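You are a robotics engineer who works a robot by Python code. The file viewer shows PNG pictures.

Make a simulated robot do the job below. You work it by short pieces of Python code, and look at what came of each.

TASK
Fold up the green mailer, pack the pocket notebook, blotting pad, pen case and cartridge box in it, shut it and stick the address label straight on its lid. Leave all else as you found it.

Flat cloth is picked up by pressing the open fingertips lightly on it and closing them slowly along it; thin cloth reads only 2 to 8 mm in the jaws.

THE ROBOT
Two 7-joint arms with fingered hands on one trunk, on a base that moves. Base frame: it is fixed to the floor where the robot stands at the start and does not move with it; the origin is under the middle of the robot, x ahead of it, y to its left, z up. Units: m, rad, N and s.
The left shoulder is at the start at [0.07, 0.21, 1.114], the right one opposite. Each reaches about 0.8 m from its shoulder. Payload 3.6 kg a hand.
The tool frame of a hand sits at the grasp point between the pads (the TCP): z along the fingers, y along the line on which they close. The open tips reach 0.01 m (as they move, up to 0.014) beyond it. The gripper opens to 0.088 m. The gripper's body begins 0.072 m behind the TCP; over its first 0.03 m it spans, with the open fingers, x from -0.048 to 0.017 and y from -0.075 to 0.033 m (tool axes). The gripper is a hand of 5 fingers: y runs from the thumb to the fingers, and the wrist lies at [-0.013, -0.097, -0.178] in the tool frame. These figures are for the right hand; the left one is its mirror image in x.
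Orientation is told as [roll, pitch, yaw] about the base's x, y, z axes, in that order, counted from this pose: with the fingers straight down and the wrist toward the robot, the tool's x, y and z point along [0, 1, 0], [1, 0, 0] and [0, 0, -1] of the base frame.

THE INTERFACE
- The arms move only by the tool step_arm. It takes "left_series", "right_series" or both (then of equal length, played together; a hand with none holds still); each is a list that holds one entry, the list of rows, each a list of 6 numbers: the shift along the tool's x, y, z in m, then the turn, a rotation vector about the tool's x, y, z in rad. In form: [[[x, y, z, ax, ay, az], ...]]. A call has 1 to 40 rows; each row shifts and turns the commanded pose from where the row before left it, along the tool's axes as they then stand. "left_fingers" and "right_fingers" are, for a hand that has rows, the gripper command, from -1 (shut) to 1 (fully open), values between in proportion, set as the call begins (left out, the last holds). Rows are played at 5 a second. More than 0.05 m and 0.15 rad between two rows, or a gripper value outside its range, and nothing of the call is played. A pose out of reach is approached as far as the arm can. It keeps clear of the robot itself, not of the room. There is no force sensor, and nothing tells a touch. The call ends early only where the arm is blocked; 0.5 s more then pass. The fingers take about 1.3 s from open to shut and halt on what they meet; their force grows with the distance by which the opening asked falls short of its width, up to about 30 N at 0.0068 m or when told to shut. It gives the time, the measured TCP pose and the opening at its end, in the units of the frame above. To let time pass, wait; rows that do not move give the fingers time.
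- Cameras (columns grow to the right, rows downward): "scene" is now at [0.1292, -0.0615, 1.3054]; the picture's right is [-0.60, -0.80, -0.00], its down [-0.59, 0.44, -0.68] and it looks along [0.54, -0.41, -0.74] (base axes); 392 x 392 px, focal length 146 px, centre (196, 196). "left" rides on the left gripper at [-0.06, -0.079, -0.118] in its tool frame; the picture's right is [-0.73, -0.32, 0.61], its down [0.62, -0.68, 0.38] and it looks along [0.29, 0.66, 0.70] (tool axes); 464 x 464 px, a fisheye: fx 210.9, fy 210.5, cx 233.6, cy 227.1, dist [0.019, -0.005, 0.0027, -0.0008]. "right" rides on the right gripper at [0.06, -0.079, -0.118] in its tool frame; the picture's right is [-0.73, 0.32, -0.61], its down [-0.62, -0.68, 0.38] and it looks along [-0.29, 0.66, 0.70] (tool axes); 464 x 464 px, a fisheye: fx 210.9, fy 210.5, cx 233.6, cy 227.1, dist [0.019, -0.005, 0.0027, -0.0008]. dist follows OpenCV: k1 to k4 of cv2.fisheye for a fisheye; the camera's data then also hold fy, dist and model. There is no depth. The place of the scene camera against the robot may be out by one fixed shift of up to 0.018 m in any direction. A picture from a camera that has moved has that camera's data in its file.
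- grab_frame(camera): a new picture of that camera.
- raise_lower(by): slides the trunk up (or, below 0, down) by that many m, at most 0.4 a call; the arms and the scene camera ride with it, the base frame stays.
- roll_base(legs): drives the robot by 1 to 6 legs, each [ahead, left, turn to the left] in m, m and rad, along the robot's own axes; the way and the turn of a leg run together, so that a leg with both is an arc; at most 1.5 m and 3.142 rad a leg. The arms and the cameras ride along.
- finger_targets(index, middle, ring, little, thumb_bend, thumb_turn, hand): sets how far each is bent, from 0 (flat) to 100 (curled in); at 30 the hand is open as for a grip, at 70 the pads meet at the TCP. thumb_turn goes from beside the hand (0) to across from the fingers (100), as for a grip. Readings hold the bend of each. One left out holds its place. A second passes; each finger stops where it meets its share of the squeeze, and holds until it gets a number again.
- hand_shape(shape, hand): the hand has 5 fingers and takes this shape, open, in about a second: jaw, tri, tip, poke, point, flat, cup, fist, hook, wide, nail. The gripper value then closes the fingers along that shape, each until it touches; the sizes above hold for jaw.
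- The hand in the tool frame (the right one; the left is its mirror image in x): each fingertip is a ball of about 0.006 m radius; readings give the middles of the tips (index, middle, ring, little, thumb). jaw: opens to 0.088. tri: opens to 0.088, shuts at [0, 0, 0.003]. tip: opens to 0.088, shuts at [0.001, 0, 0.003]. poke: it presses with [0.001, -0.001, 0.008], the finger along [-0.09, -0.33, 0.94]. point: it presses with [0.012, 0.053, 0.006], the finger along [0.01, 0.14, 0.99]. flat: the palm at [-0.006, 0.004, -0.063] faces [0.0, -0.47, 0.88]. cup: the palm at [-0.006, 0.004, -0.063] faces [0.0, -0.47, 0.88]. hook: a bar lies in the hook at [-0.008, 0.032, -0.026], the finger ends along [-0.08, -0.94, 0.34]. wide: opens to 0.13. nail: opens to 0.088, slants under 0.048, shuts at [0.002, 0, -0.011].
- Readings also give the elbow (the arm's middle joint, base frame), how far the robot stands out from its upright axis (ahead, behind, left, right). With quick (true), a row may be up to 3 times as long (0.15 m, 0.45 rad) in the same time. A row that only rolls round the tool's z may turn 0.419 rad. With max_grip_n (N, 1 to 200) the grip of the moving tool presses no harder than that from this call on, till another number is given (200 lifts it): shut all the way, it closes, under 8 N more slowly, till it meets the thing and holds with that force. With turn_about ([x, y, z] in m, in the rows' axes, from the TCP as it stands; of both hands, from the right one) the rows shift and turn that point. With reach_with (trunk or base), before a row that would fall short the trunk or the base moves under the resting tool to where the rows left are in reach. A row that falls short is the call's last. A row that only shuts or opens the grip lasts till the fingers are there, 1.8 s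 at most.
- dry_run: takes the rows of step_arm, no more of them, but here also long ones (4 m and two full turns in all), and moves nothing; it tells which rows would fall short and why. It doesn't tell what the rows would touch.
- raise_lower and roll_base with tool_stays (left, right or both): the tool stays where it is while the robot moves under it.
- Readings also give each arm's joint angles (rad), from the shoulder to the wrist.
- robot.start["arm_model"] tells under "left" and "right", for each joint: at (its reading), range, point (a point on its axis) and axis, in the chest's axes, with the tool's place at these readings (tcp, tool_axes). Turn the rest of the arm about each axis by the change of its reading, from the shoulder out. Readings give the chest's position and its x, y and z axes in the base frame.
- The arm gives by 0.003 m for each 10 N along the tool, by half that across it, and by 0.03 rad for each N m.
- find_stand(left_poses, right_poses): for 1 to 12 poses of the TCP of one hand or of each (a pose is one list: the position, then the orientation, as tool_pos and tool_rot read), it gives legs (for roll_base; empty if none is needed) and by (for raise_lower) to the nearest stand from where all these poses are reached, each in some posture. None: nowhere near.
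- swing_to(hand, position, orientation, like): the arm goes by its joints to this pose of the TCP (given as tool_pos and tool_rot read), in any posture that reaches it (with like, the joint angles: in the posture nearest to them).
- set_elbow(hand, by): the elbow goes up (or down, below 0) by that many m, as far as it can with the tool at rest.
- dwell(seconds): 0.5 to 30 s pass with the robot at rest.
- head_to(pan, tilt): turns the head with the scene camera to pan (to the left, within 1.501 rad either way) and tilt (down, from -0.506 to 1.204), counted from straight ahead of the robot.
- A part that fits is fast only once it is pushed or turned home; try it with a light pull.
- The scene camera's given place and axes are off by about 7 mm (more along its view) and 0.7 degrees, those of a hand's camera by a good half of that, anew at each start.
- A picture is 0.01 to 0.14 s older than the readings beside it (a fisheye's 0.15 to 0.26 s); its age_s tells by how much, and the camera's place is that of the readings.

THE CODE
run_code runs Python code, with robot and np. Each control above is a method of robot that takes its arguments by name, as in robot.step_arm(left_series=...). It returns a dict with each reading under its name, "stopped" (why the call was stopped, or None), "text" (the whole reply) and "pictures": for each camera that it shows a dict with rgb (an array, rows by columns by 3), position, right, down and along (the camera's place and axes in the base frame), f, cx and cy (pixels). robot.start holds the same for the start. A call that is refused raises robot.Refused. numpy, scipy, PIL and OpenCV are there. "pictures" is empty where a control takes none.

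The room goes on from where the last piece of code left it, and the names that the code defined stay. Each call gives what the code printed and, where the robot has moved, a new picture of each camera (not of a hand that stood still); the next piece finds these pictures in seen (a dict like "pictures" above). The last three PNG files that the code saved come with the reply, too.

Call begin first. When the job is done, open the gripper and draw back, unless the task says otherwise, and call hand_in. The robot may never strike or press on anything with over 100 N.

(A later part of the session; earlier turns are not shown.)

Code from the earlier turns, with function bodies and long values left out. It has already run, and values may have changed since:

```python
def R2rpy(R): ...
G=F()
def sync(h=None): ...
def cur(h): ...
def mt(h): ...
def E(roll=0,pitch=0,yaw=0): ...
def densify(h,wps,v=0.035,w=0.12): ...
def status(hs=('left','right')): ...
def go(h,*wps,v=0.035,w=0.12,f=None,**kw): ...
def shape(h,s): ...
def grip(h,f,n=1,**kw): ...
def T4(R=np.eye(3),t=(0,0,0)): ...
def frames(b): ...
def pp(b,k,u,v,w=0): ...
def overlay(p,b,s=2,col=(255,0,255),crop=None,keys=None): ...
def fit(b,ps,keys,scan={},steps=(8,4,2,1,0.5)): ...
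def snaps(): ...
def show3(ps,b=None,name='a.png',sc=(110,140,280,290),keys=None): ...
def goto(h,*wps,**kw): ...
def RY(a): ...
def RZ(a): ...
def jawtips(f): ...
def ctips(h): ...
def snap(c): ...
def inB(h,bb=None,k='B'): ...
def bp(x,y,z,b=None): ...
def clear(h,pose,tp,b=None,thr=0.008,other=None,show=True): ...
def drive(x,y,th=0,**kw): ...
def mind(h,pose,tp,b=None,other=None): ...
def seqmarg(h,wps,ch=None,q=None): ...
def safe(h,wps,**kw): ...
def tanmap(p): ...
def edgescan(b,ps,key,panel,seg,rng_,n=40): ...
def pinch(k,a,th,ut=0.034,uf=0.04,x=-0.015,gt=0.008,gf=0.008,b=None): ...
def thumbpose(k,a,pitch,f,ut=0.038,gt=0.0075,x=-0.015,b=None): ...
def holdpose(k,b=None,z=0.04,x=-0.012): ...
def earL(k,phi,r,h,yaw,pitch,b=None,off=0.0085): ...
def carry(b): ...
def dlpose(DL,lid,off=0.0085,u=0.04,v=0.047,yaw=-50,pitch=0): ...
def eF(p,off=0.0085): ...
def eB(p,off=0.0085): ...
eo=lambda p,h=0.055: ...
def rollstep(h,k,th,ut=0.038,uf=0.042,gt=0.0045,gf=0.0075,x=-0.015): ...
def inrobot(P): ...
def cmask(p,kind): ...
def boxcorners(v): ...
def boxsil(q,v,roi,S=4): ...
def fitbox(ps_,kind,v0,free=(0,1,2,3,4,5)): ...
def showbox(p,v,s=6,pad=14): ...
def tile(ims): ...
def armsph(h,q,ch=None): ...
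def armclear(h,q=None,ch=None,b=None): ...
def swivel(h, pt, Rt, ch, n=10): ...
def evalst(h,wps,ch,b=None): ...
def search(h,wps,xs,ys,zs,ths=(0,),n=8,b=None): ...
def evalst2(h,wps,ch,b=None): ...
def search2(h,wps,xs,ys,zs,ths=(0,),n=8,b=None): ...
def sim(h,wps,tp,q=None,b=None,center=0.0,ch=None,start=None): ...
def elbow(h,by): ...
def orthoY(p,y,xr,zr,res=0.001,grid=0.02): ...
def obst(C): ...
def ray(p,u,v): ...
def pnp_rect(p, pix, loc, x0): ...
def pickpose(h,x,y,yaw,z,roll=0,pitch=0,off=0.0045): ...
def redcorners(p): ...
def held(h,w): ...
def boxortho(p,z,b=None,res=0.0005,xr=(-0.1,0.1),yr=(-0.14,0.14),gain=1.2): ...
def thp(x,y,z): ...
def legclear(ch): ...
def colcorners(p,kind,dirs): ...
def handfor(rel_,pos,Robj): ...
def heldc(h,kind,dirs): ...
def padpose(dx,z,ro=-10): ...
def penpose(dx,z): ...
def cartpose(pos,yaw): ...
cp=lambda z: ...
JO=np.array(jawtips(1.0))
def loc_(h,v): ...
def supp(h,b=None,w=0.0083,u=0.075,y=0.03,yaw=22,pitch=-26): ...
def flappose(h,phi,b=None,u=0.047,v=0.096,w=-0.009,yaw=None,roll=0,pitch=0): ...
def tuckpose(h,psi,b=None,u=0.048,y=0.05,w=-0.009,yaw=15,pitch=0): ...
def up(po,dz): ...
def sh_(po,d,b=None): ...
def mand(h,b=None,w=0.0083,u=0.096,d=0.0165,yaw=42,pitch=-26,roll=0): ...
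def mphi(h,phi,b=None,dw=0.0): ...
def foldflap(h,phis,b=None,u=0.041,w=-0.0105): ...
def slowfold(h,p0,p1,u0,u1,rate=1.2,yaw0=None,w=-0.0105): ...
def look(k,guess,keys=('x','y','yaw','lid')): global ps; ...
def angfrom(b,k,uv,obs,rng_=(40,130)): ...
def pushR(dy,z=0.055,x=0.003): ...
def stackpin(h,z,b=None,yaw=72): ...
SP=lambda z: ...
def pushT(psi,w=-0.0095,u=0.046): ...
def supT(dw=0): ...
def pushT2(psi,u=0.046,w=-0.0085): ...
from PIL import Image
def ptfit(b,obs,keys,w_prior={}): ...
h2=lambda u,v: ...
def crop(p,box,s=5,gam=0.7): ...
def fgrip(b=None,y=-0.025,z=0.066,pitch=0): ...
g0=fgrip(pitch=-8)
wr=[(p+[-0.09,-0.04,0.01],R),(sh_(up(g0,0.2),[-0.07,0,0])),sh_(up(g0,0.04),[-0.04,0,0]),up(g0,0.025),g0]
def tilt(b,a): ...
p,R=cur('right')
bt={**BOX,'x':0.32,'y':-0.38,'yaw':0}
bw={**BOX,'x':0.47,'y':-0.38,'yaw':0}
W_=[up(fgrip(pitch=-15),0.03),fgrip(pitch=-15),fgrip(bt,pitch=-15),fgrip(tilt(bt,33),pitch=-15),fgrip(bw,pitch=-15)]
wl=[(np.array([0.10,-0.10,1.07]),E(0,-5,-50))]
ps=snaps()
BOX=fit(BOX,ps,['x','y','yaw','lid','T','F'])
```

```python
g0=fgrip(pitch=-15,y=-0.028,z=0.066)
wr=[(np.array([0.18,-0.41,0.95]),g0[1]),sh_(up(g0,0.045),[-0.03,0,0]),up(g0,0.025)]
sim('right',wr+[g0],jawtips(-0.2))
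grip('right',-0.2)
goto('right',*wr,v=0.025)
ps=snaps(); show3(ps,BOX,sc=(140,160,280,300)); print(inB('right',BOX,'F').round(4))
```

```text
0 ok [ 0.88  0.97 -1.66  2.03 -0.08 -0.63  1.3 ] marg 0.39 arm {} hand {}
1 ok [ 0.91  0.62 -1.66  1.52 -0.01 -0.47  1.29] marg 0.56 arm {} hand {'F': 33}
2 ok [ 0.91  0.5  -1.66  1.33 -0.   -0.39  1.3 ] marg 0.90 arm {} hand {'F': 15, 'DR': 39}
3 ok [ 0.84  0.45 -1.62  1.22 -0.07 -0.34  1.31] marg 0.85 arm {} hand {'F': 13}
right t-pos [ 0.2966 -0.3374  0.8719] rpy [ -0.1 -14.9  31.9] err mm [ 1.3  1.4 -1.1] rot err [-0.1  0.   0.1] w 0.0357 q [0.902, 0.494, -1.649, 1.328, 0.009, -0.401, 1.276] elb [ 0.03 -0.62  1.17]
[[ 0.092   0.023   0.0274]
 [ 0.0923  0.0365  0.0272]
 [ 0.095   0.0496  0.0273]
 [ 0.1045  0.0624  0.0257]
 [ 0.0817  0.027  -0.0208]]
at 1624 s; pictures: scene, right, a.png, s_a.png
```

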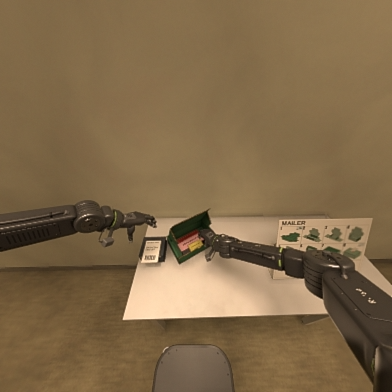

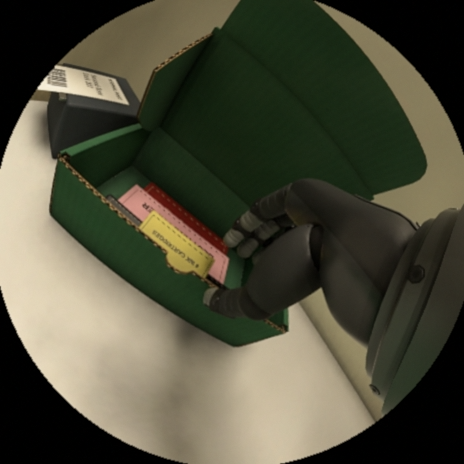

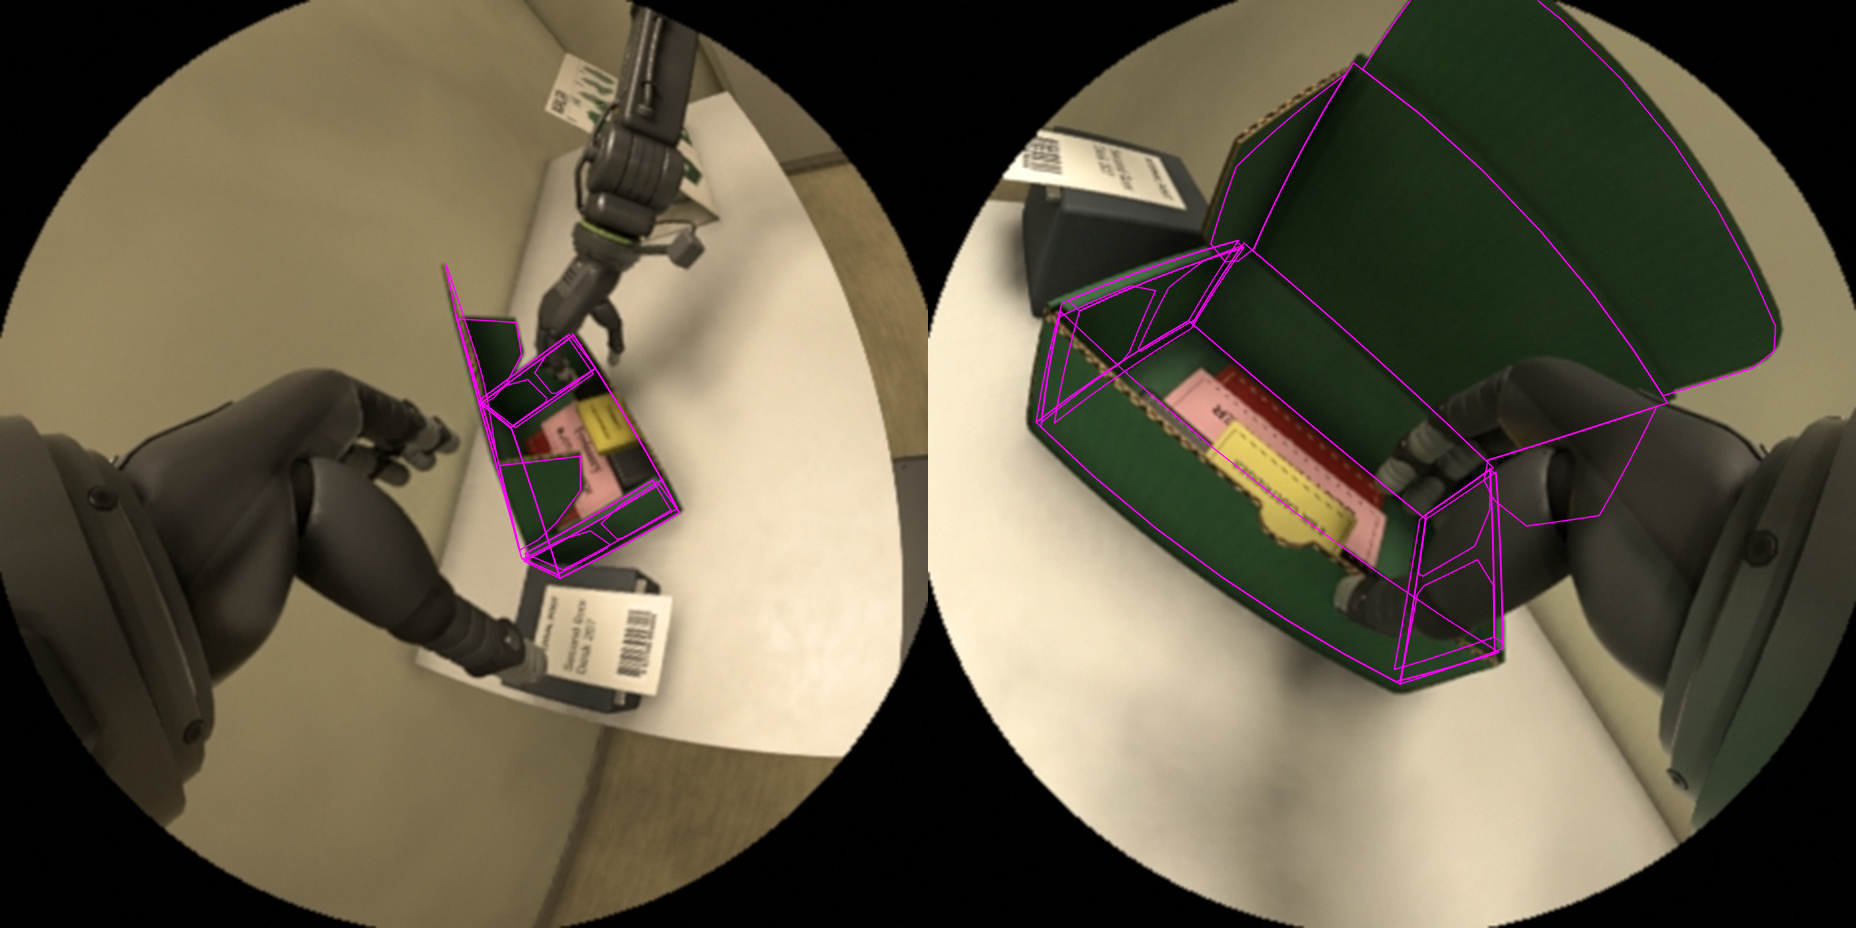

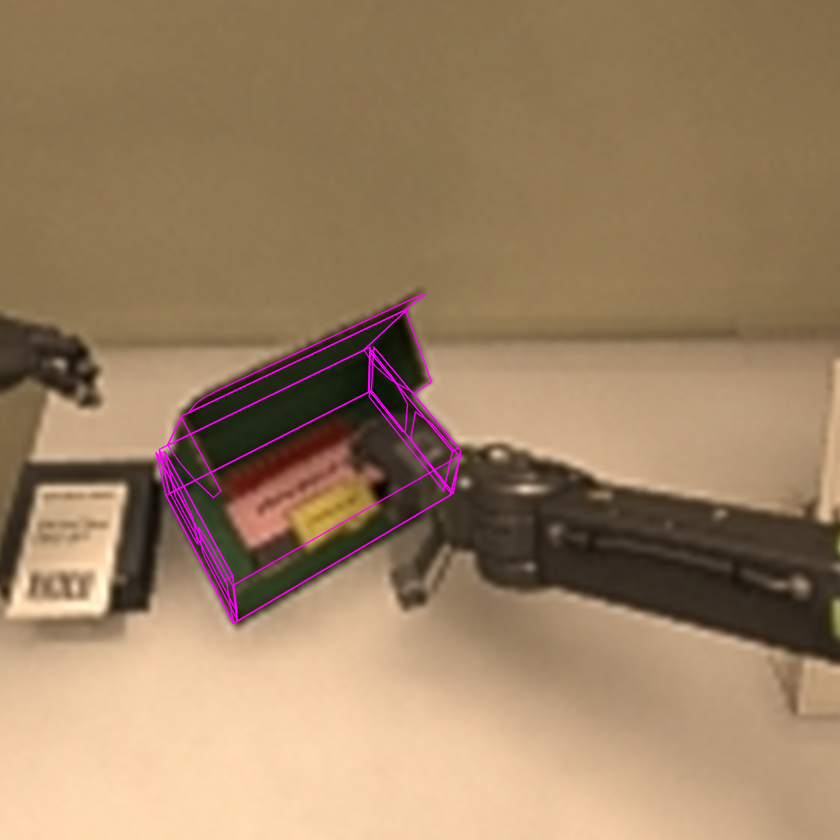

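```python
b_=fit(BOX,[ps[2]],['x','y','yaw'])
BOX.update(x=(BOX['x']+2*b_['x'])/3,y=(BOX['y']+2*b_['y'])/3)
g0=sh_(fgrip(pitch=-15,y=-0.028,z=0.064),[-0.002,0,0])
goto('right',up(g0,0.02),g0,v=0.008)
grip('right',-1,n=2,max_grip_n=15); status(['right']); print(G.r['right_bend'])
ps=snaps(); b_=fit(BOX,ps,['x','y','yaw','F']); show3(ps,b_,sc=(140,160,280,300)); print(inB('right',b_,'F').round(4))
```

```text
fit {'x': 0.3405, 'y': -0.277, 'yaw': 31.4596} cost 8518
right t-pos [ 0.2906 -0.3422  0.8455] rpy [  0.  -14.8  31.3] err mm [-0.2 -1.1 -0.5] rot err [-0.1  0.1 -0.4] w 0.0357 q [0.82, 0.463, -1.592, 1.237, -0.072, -0.354, 1.286] elb [ 0.01 -0.61  1.15]
right t-pos [ 0.29   -0.3412  0.8448] rpy [  0.  -14.6  31.5] err mm [-0.8 -0.2 -1.2] rot err [-0.3  0.4 -0.2] w 0.0001 q [0.822, 0.463, -1.597, 1.241, -0.066, -0.358, 1.283] elb [ 0.01 -0.61  1.15]
[70.0, 71.0, 71.0, 71.0, 69.0, 100.0]
fit {'x': 0.3416, 'y': -0.2767, 'yaw': 30.5596, 'F': 85.5} cost 13081
[[ 0.0604  0.0241  0.0025]
 [ 0.0603  0.0383  0.0038]
 [ 0.0629  0.0528  0.0036]
 [ 0.0734  0.0652  0.0029]
 [ 0.0584  0.0293 -0.0073]]
at 1632 s; pictures: scene, right, a.png, s_a.png
```

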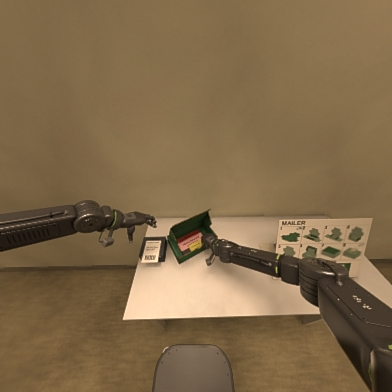

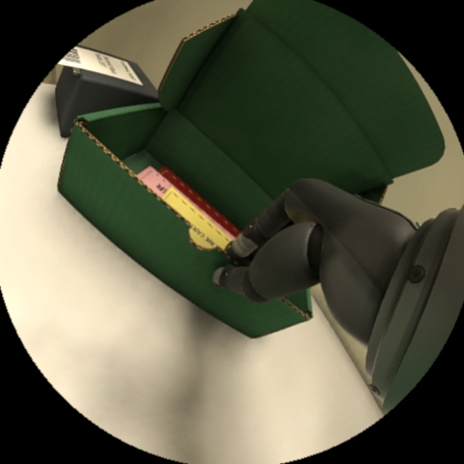

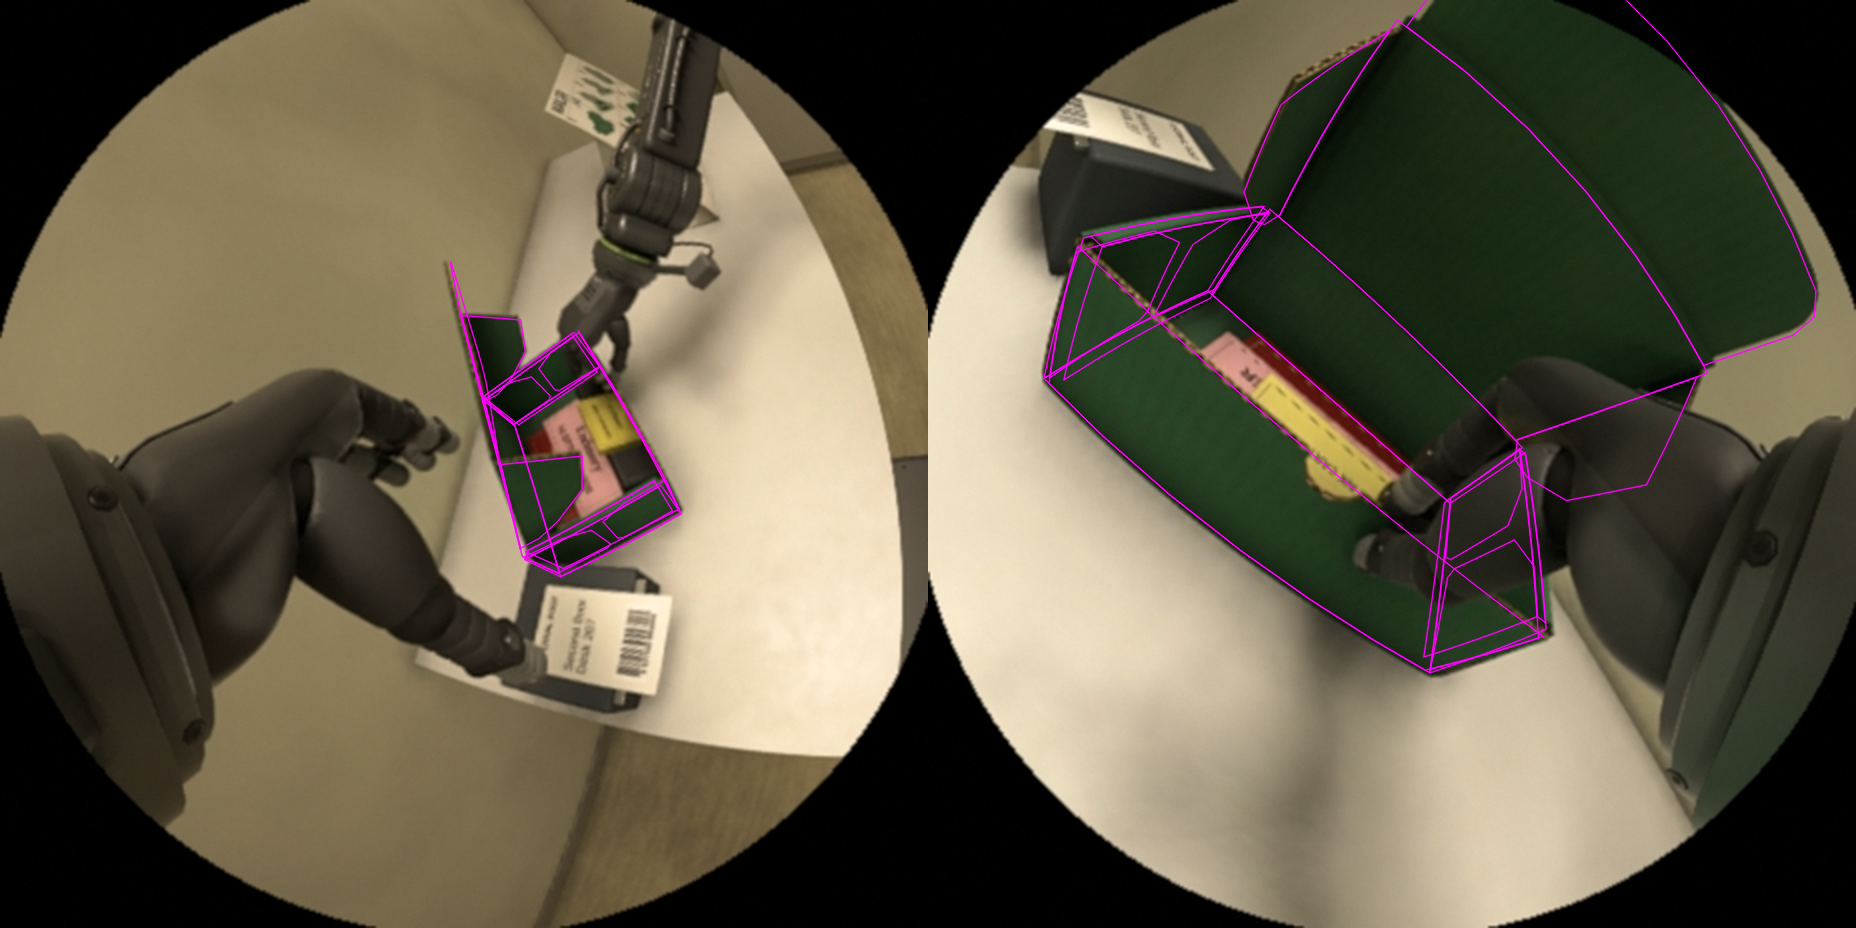

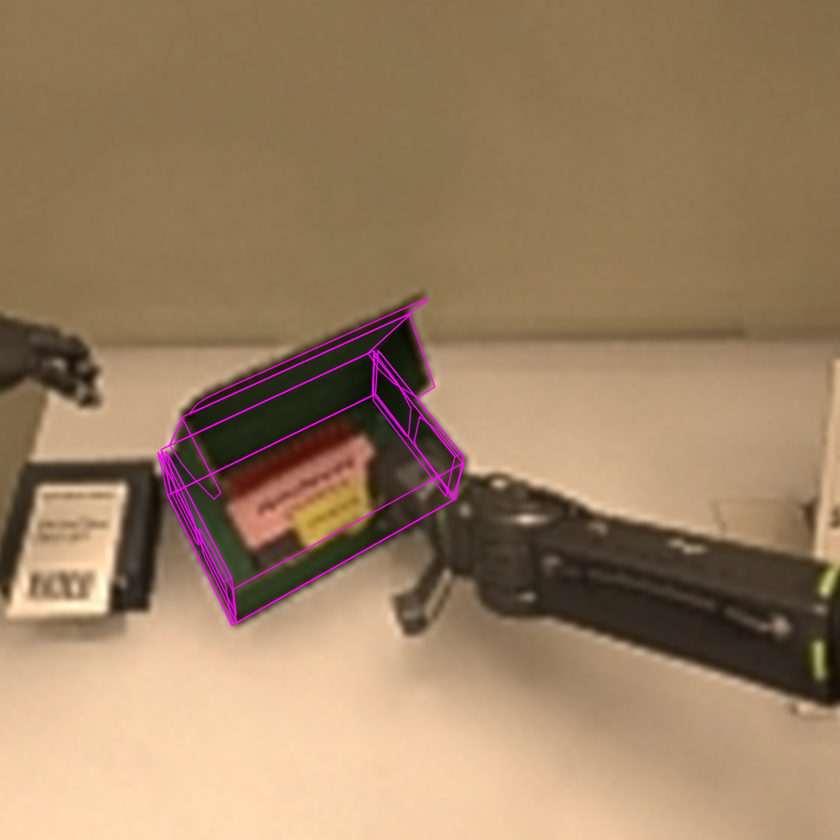

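```python
BOX=dict(b_)
p,R=cur('right'); rel=np.linalg.inv(frames(BOX)['base'])@T4(R,p)
b1={**BOX,'y':BOX['y']-0.05,'x':BOX['x']-0.005,'yaw':27}; bt={**BOX,'x':0.33,'y':-0.375,'yaw':0}
sim('right',[carry(b1),carry(bt),carry(tilt(bt,20)),carry(tilt(bt,35))],jawtips(-1),b={**BOX,'x':2})
goto('right',carry(b1),carry(bt),v=0.008,w=0.04)
G.focus=np.array([0.33,-0.37,0.85])
ps=snaps(); BOX=fit(bt,ps,['x','y','yaw','F','lid']); show3(ps,BOX,sc=(150,160,290,300))
```

```text
0 ok [ 0.77  0.58 -1.53  1.32 -0.12 -0.36  1.32] marg 0.91 arm {} hand {}
1 ok [ 0.56  0.55 -1.33  1.5  -0.28 -0.89  1.53] marg 0.53 arm {} hand {}
2 ok [ 0.83  0.53 -1.35  1.44  0.46 -1.01  1.1 ] marg 0.41 arm {} hand {}
3 ok [ 1.    0.38 -1.32  1.11  0.89 -1.12  0.76] marg 0.29 arm {} hand {}
right t-pos [ 0.2544 -0.4048  0.8477] rpy [  0.5 -15.1   0.9] err mm [ 0.9 -0.2  1.2] rot err [ 0.4 -0.1 -0.2] w 0.0001 q [0.567, 0.552, -1.356, 1.496, -0.291, -0.894, 1.559] elb [-0.04 -0.63  1.12]
fit {'x': 0.3324, 'y': -0.3828, 'yaw': -4.8, 'F': 85.5, 'lid': 27.5} cost 12569
at 1639 s; pictures: scene, right, a.png, s_a.png
```

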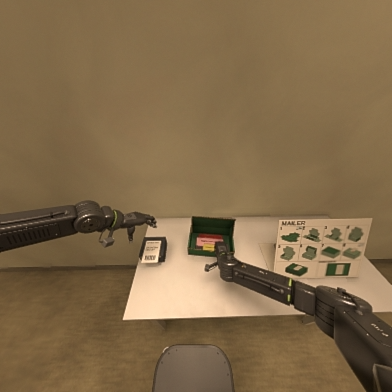

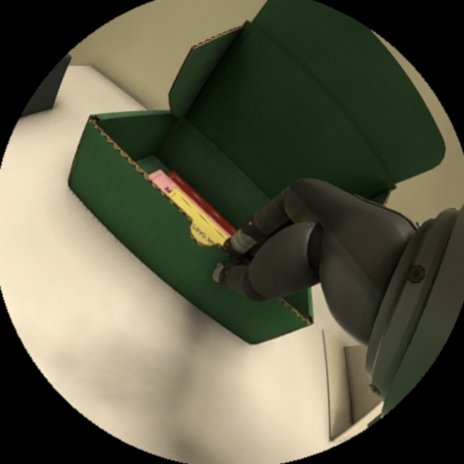

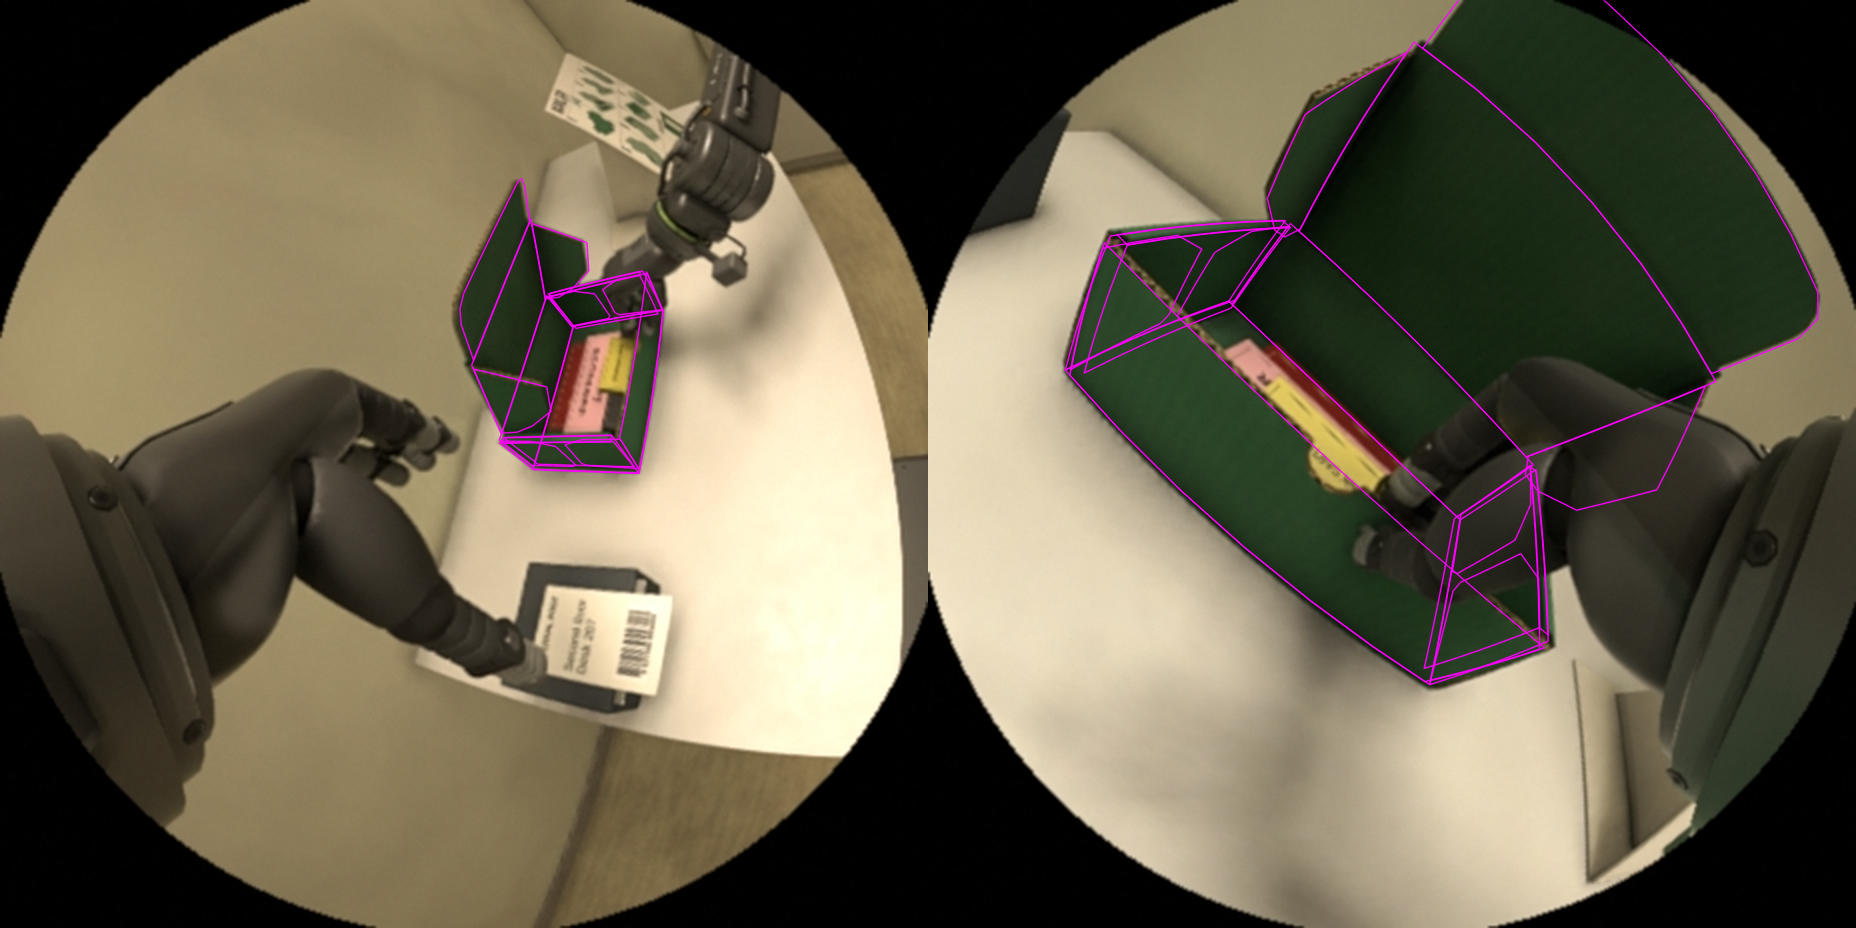

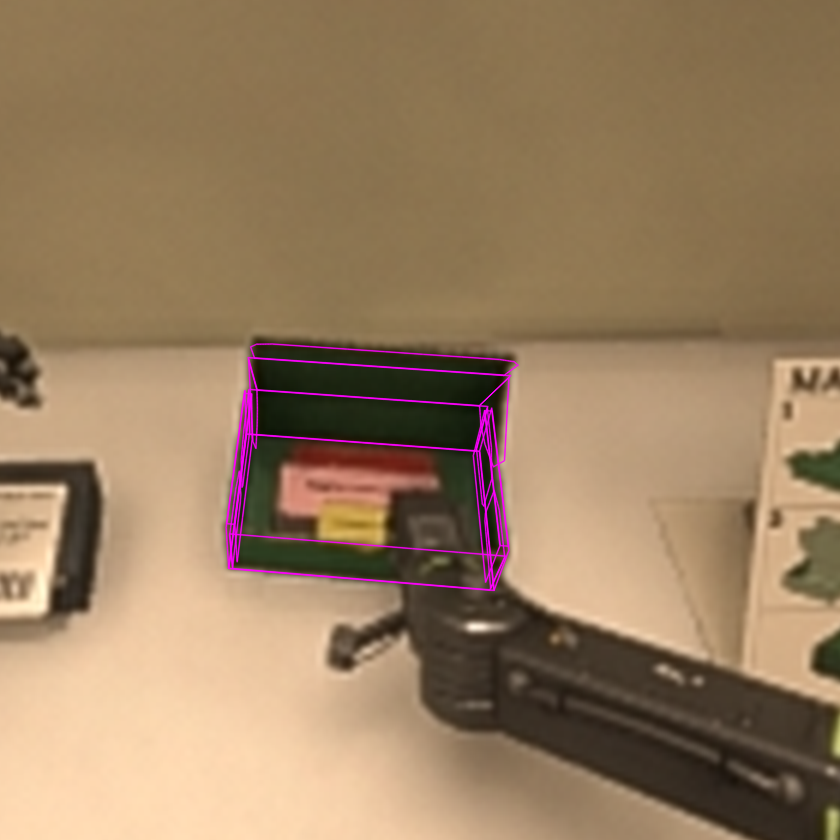

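```python
wl=[(np.array([0.33,-0.165,0.99]),E(0,-5,-75))]
sim('left',wl,JO)
goto('left',*wl)
ps=snaps(); BOX=fit(BOX,ps,['x','y','yaw','F','lid'])
Image.fromarray(np.hstack([overlay(ps[1],BOX,2),overlay(ps[1],None,2)])).save('a.png')
crop(ps[1],(200,100,380,280),6,0.7).save('c1.png')
```

```text
0 ok [ 1.25  0.56 -1.65  1.08  2.15 -0.78 -1.16] marg 0.59 arm {} hand {}
left t-pos [ 0.3309 -0.1652  0.9908] rpy [  0.   -5.  -74.8] err mm [ 0.9 -0.2  0.8] rot err [-0.  -0.   0.2] w 0.0819 q [1.232, 0.574, -1.609, 1.094, 2.108, -0.792, -1.14] elb [0.06 0.07 1.26]
fit {'x': 0.3339, 'y': -0.3864, 'yaw': -6.9, 'F': 85.5, 'lid': 27.5} cost 13564
at 1644 s; pictures: scene, left, a.png, c1.png
```

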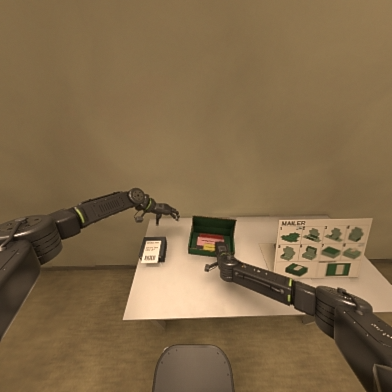

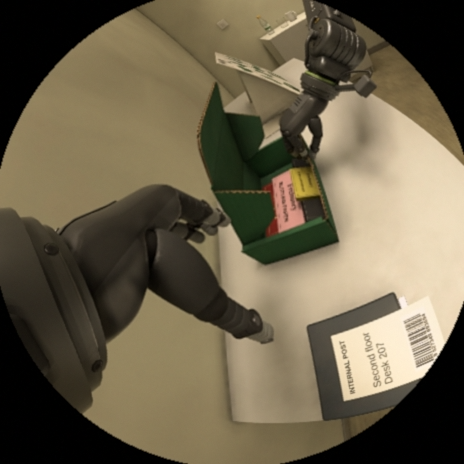

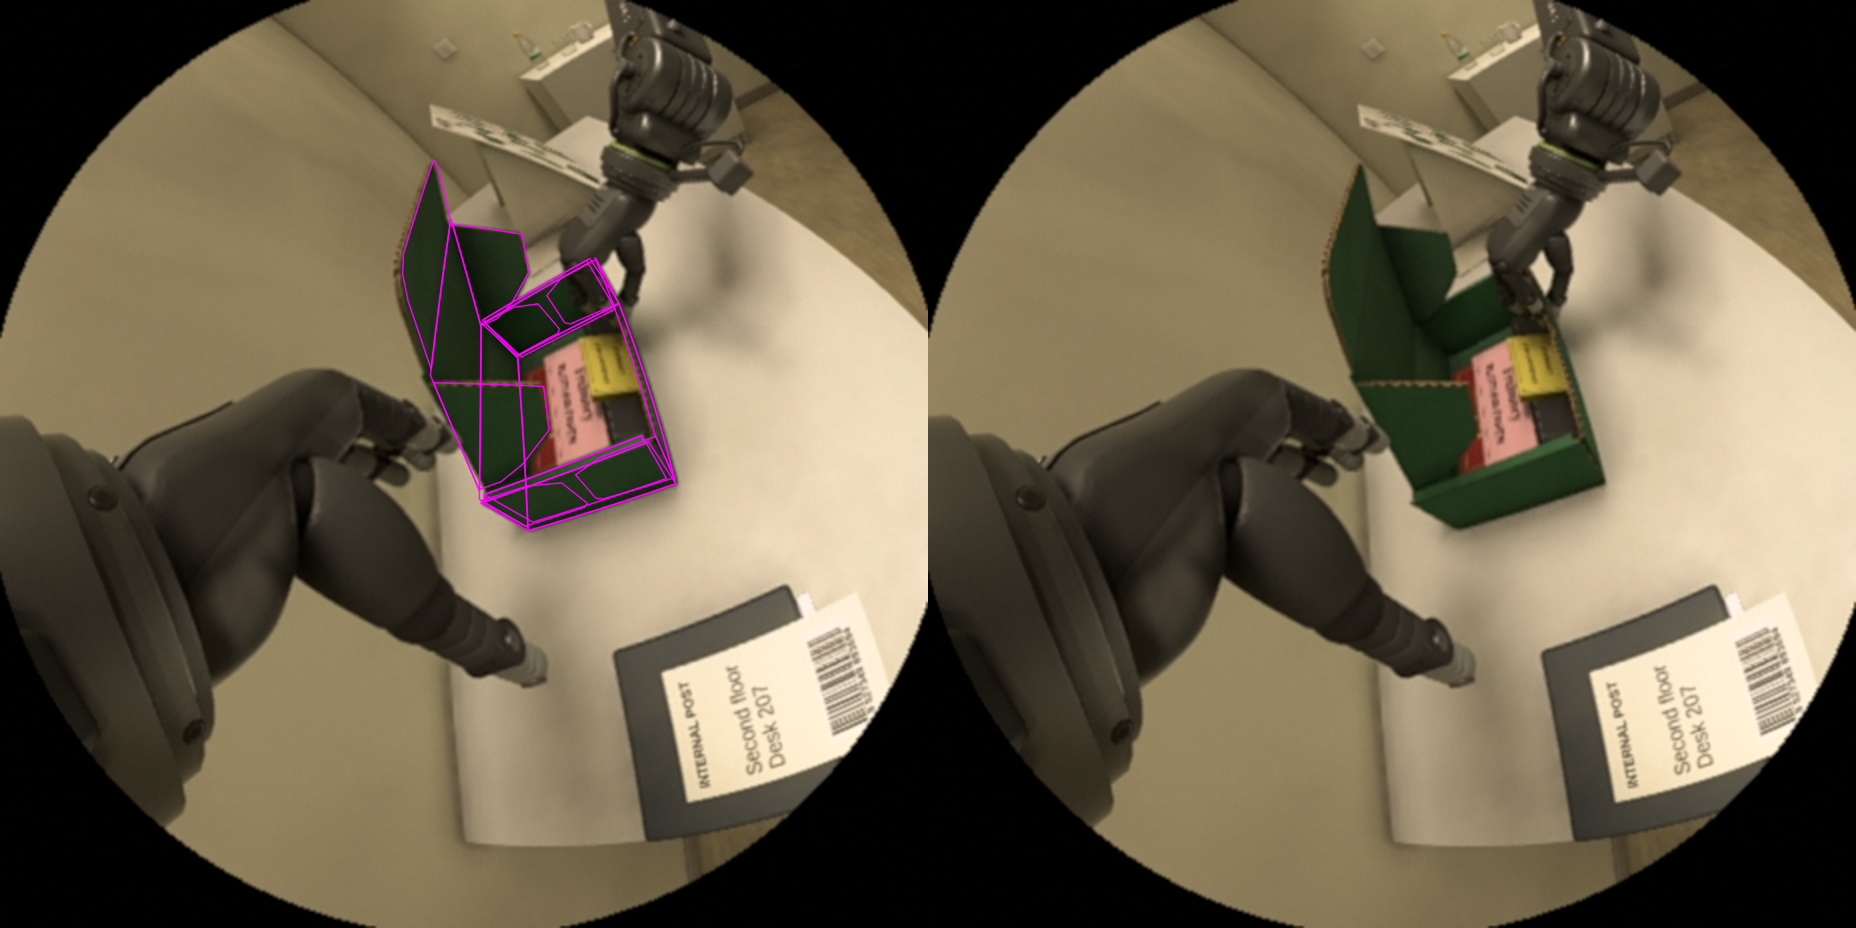

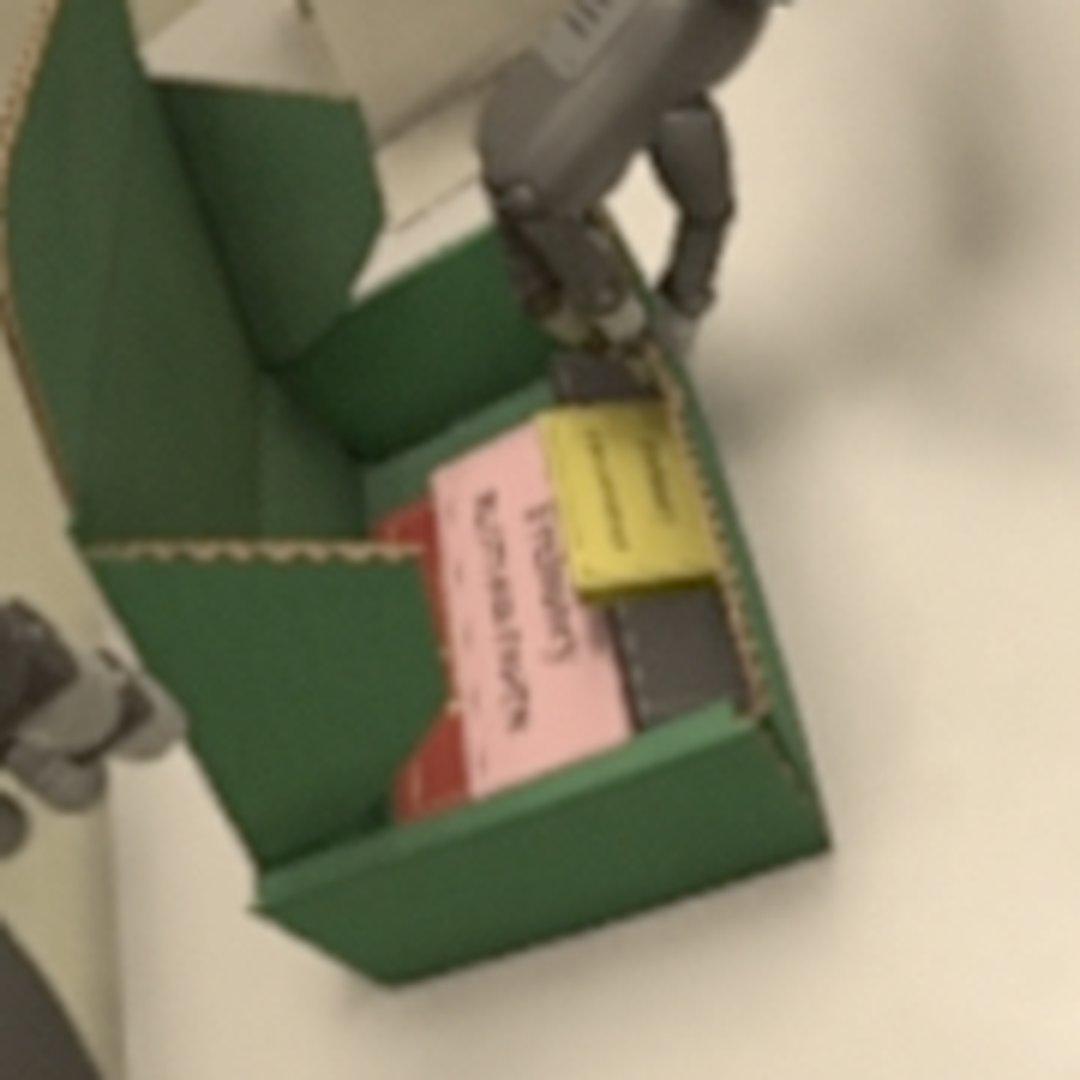

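```python
BOX.update(yaw=-6,y=-0.385)
p,R=cur('right'); rel=np.linalg.inv(frames(BOX)['base'])@T4(R,p)
def car(b): 
    M=frames(b)['base']@rel; return (M[:3,3],M[:3,:3])
sim('right',[car(tilt(BOX,a)) for a in (10,20,30,36)],jawtips(-1),b={**BOX,'x':2})
ims=[]
for seq in ((5,10,15,19),(23,)):
    go('right',*[car(tilt(BOX,a)) for a in seq],v=0.006,w=0.03)
    pl=snap('left'); ims.append(np.array(crop(pl,(170,70,380,280),4,0.7)))
Image.fromarray(np.hstack(ims)).save('c1.png')
```

```text
0 ok [ 0.7   0.58 -1.36  1.53  0.11 -0.93  1.34] marg 0.49 arm {} hand {}
1 ok [ 0.84  0.56 -1.37  1.46  0.48 -0.97  1.13] marg 0.45 arm {} hand {}
2 ok [ 0.95  0.49 -1.35  1.28  0.81 -1.02  0.9 ] marg 0.39 arm {} hand {}
3 ok [ 1.01  0.42 -1.33  1.1   0.98 -1.08  0.74] marg 0.34 arm {} hand {}
right t-pos [ 0.2826 -0.4088  0.8914] rpy [2.8 3.7 0.6] err mm [ 0.1 -1.2 -0.5] rot err [ 0.4 -0.1 -0.4] w 0.0001 q [0.808, 0.559, -1.34, 1.471, 0.428, -0.967, 1.148] elb [ 0.01 -0.64  1.17]
right t-pos [ 0.2912 -0.4087  0.9005] rpy [3.1 7.7 0.9] err mm [ 0.7 -0.3  0.4] rot err [ 0.2 -0.1 -0.2] w 0.0001 q [0.873, 0.543, -1.36, 1.419, 0.572, -0.984, 1.07] elb [ 0.02 -0.63  1.18]
at 1651 s; pictures: scene, right, c1.png
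```

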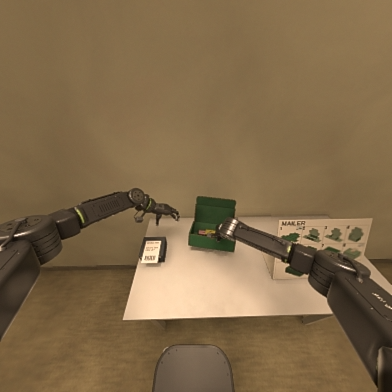

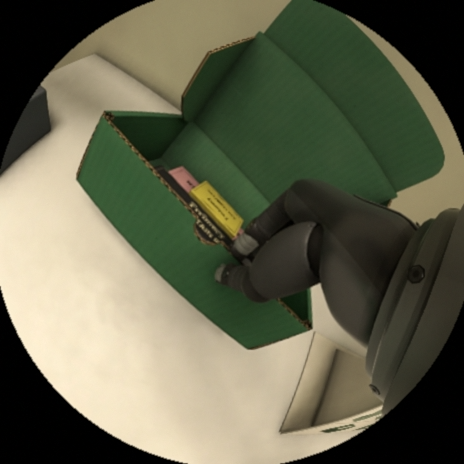

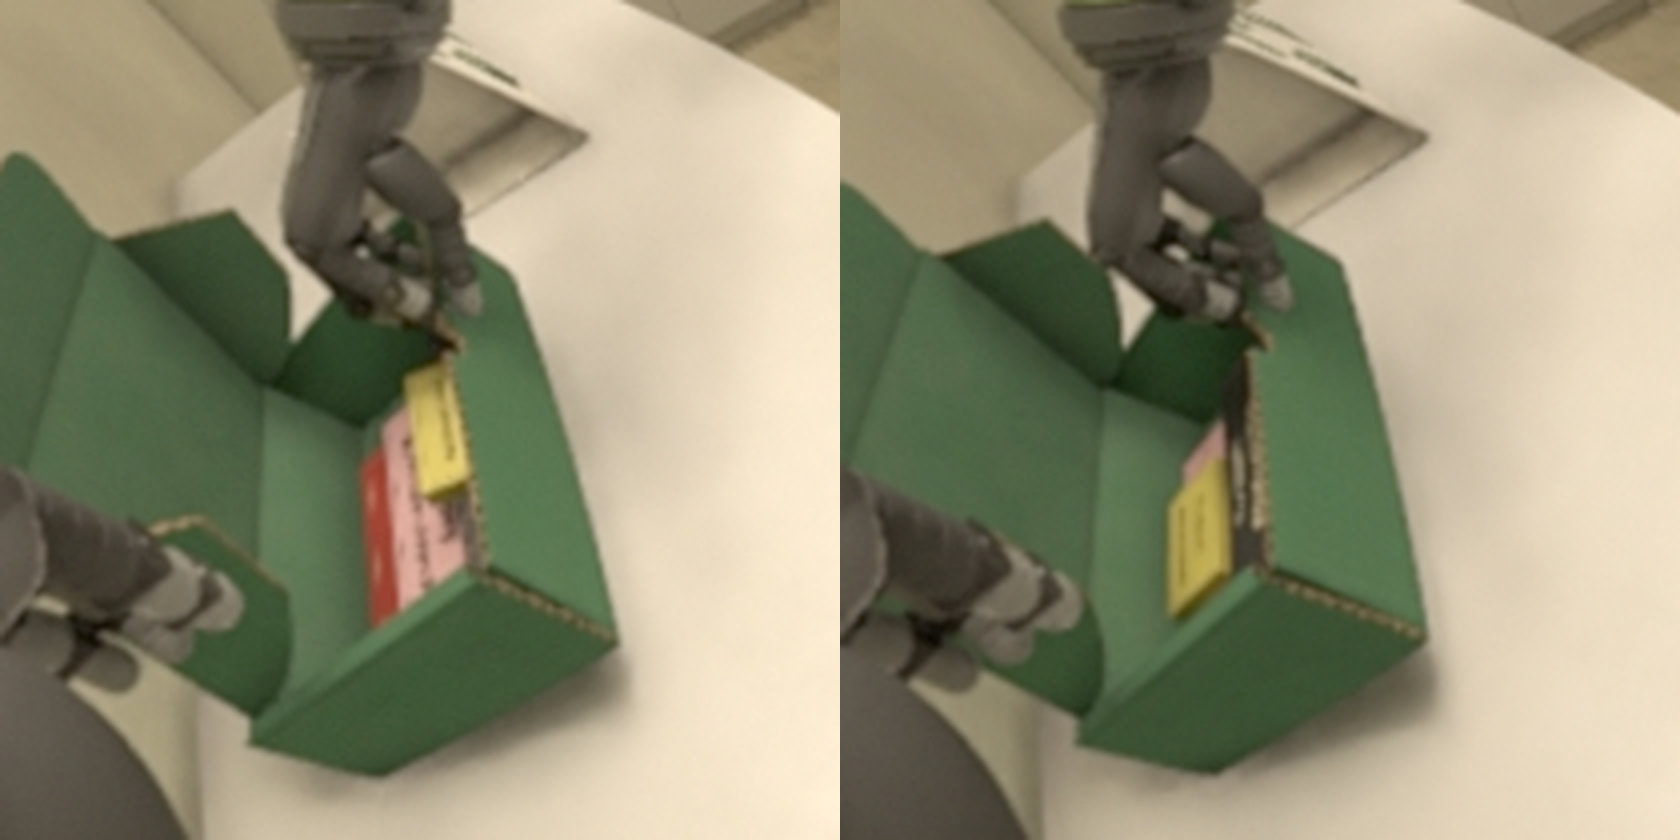

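```python
go('right',*[car(tilt(BOX,a)) for a in (18,12,6,0)],v=0.006,w=0.03)
ps=snaps(); BOX=fit(BOX,ps,['x','y','yaw','F','lid'])
Image.fromarray(np.hstack([overlay(ps[1],BOX,2),overlay(ps[2],BOX,2)])).save('a.png')
crop(ps[1],(200,100,380,280),6,0.7).save('c1.png')
crop(ps[0],(180,205,250,265),14,0.7).save('c2.png')
```

```text
right t-pos [ 0.2531 -0.4043  0.8463] rpy [  0.4 -15.    1.2] err mm [-0.4  0.3 -0.2] rot err [0.3 0.1 0.1] w 0.0001 q [0.557, 0.552, -1.34, 1.499, -0.288, -0.887, 1.541] elb [-0.04 -0.64  1.12]
fit {'x': 0.3339, 'y': -0.3838, 'yaw': -5.7, 'F': 84.0, 'lid': 26.5} cost 12394
at 1658 s; pictures: scene, right, a.png, c1.png, c2.png
```

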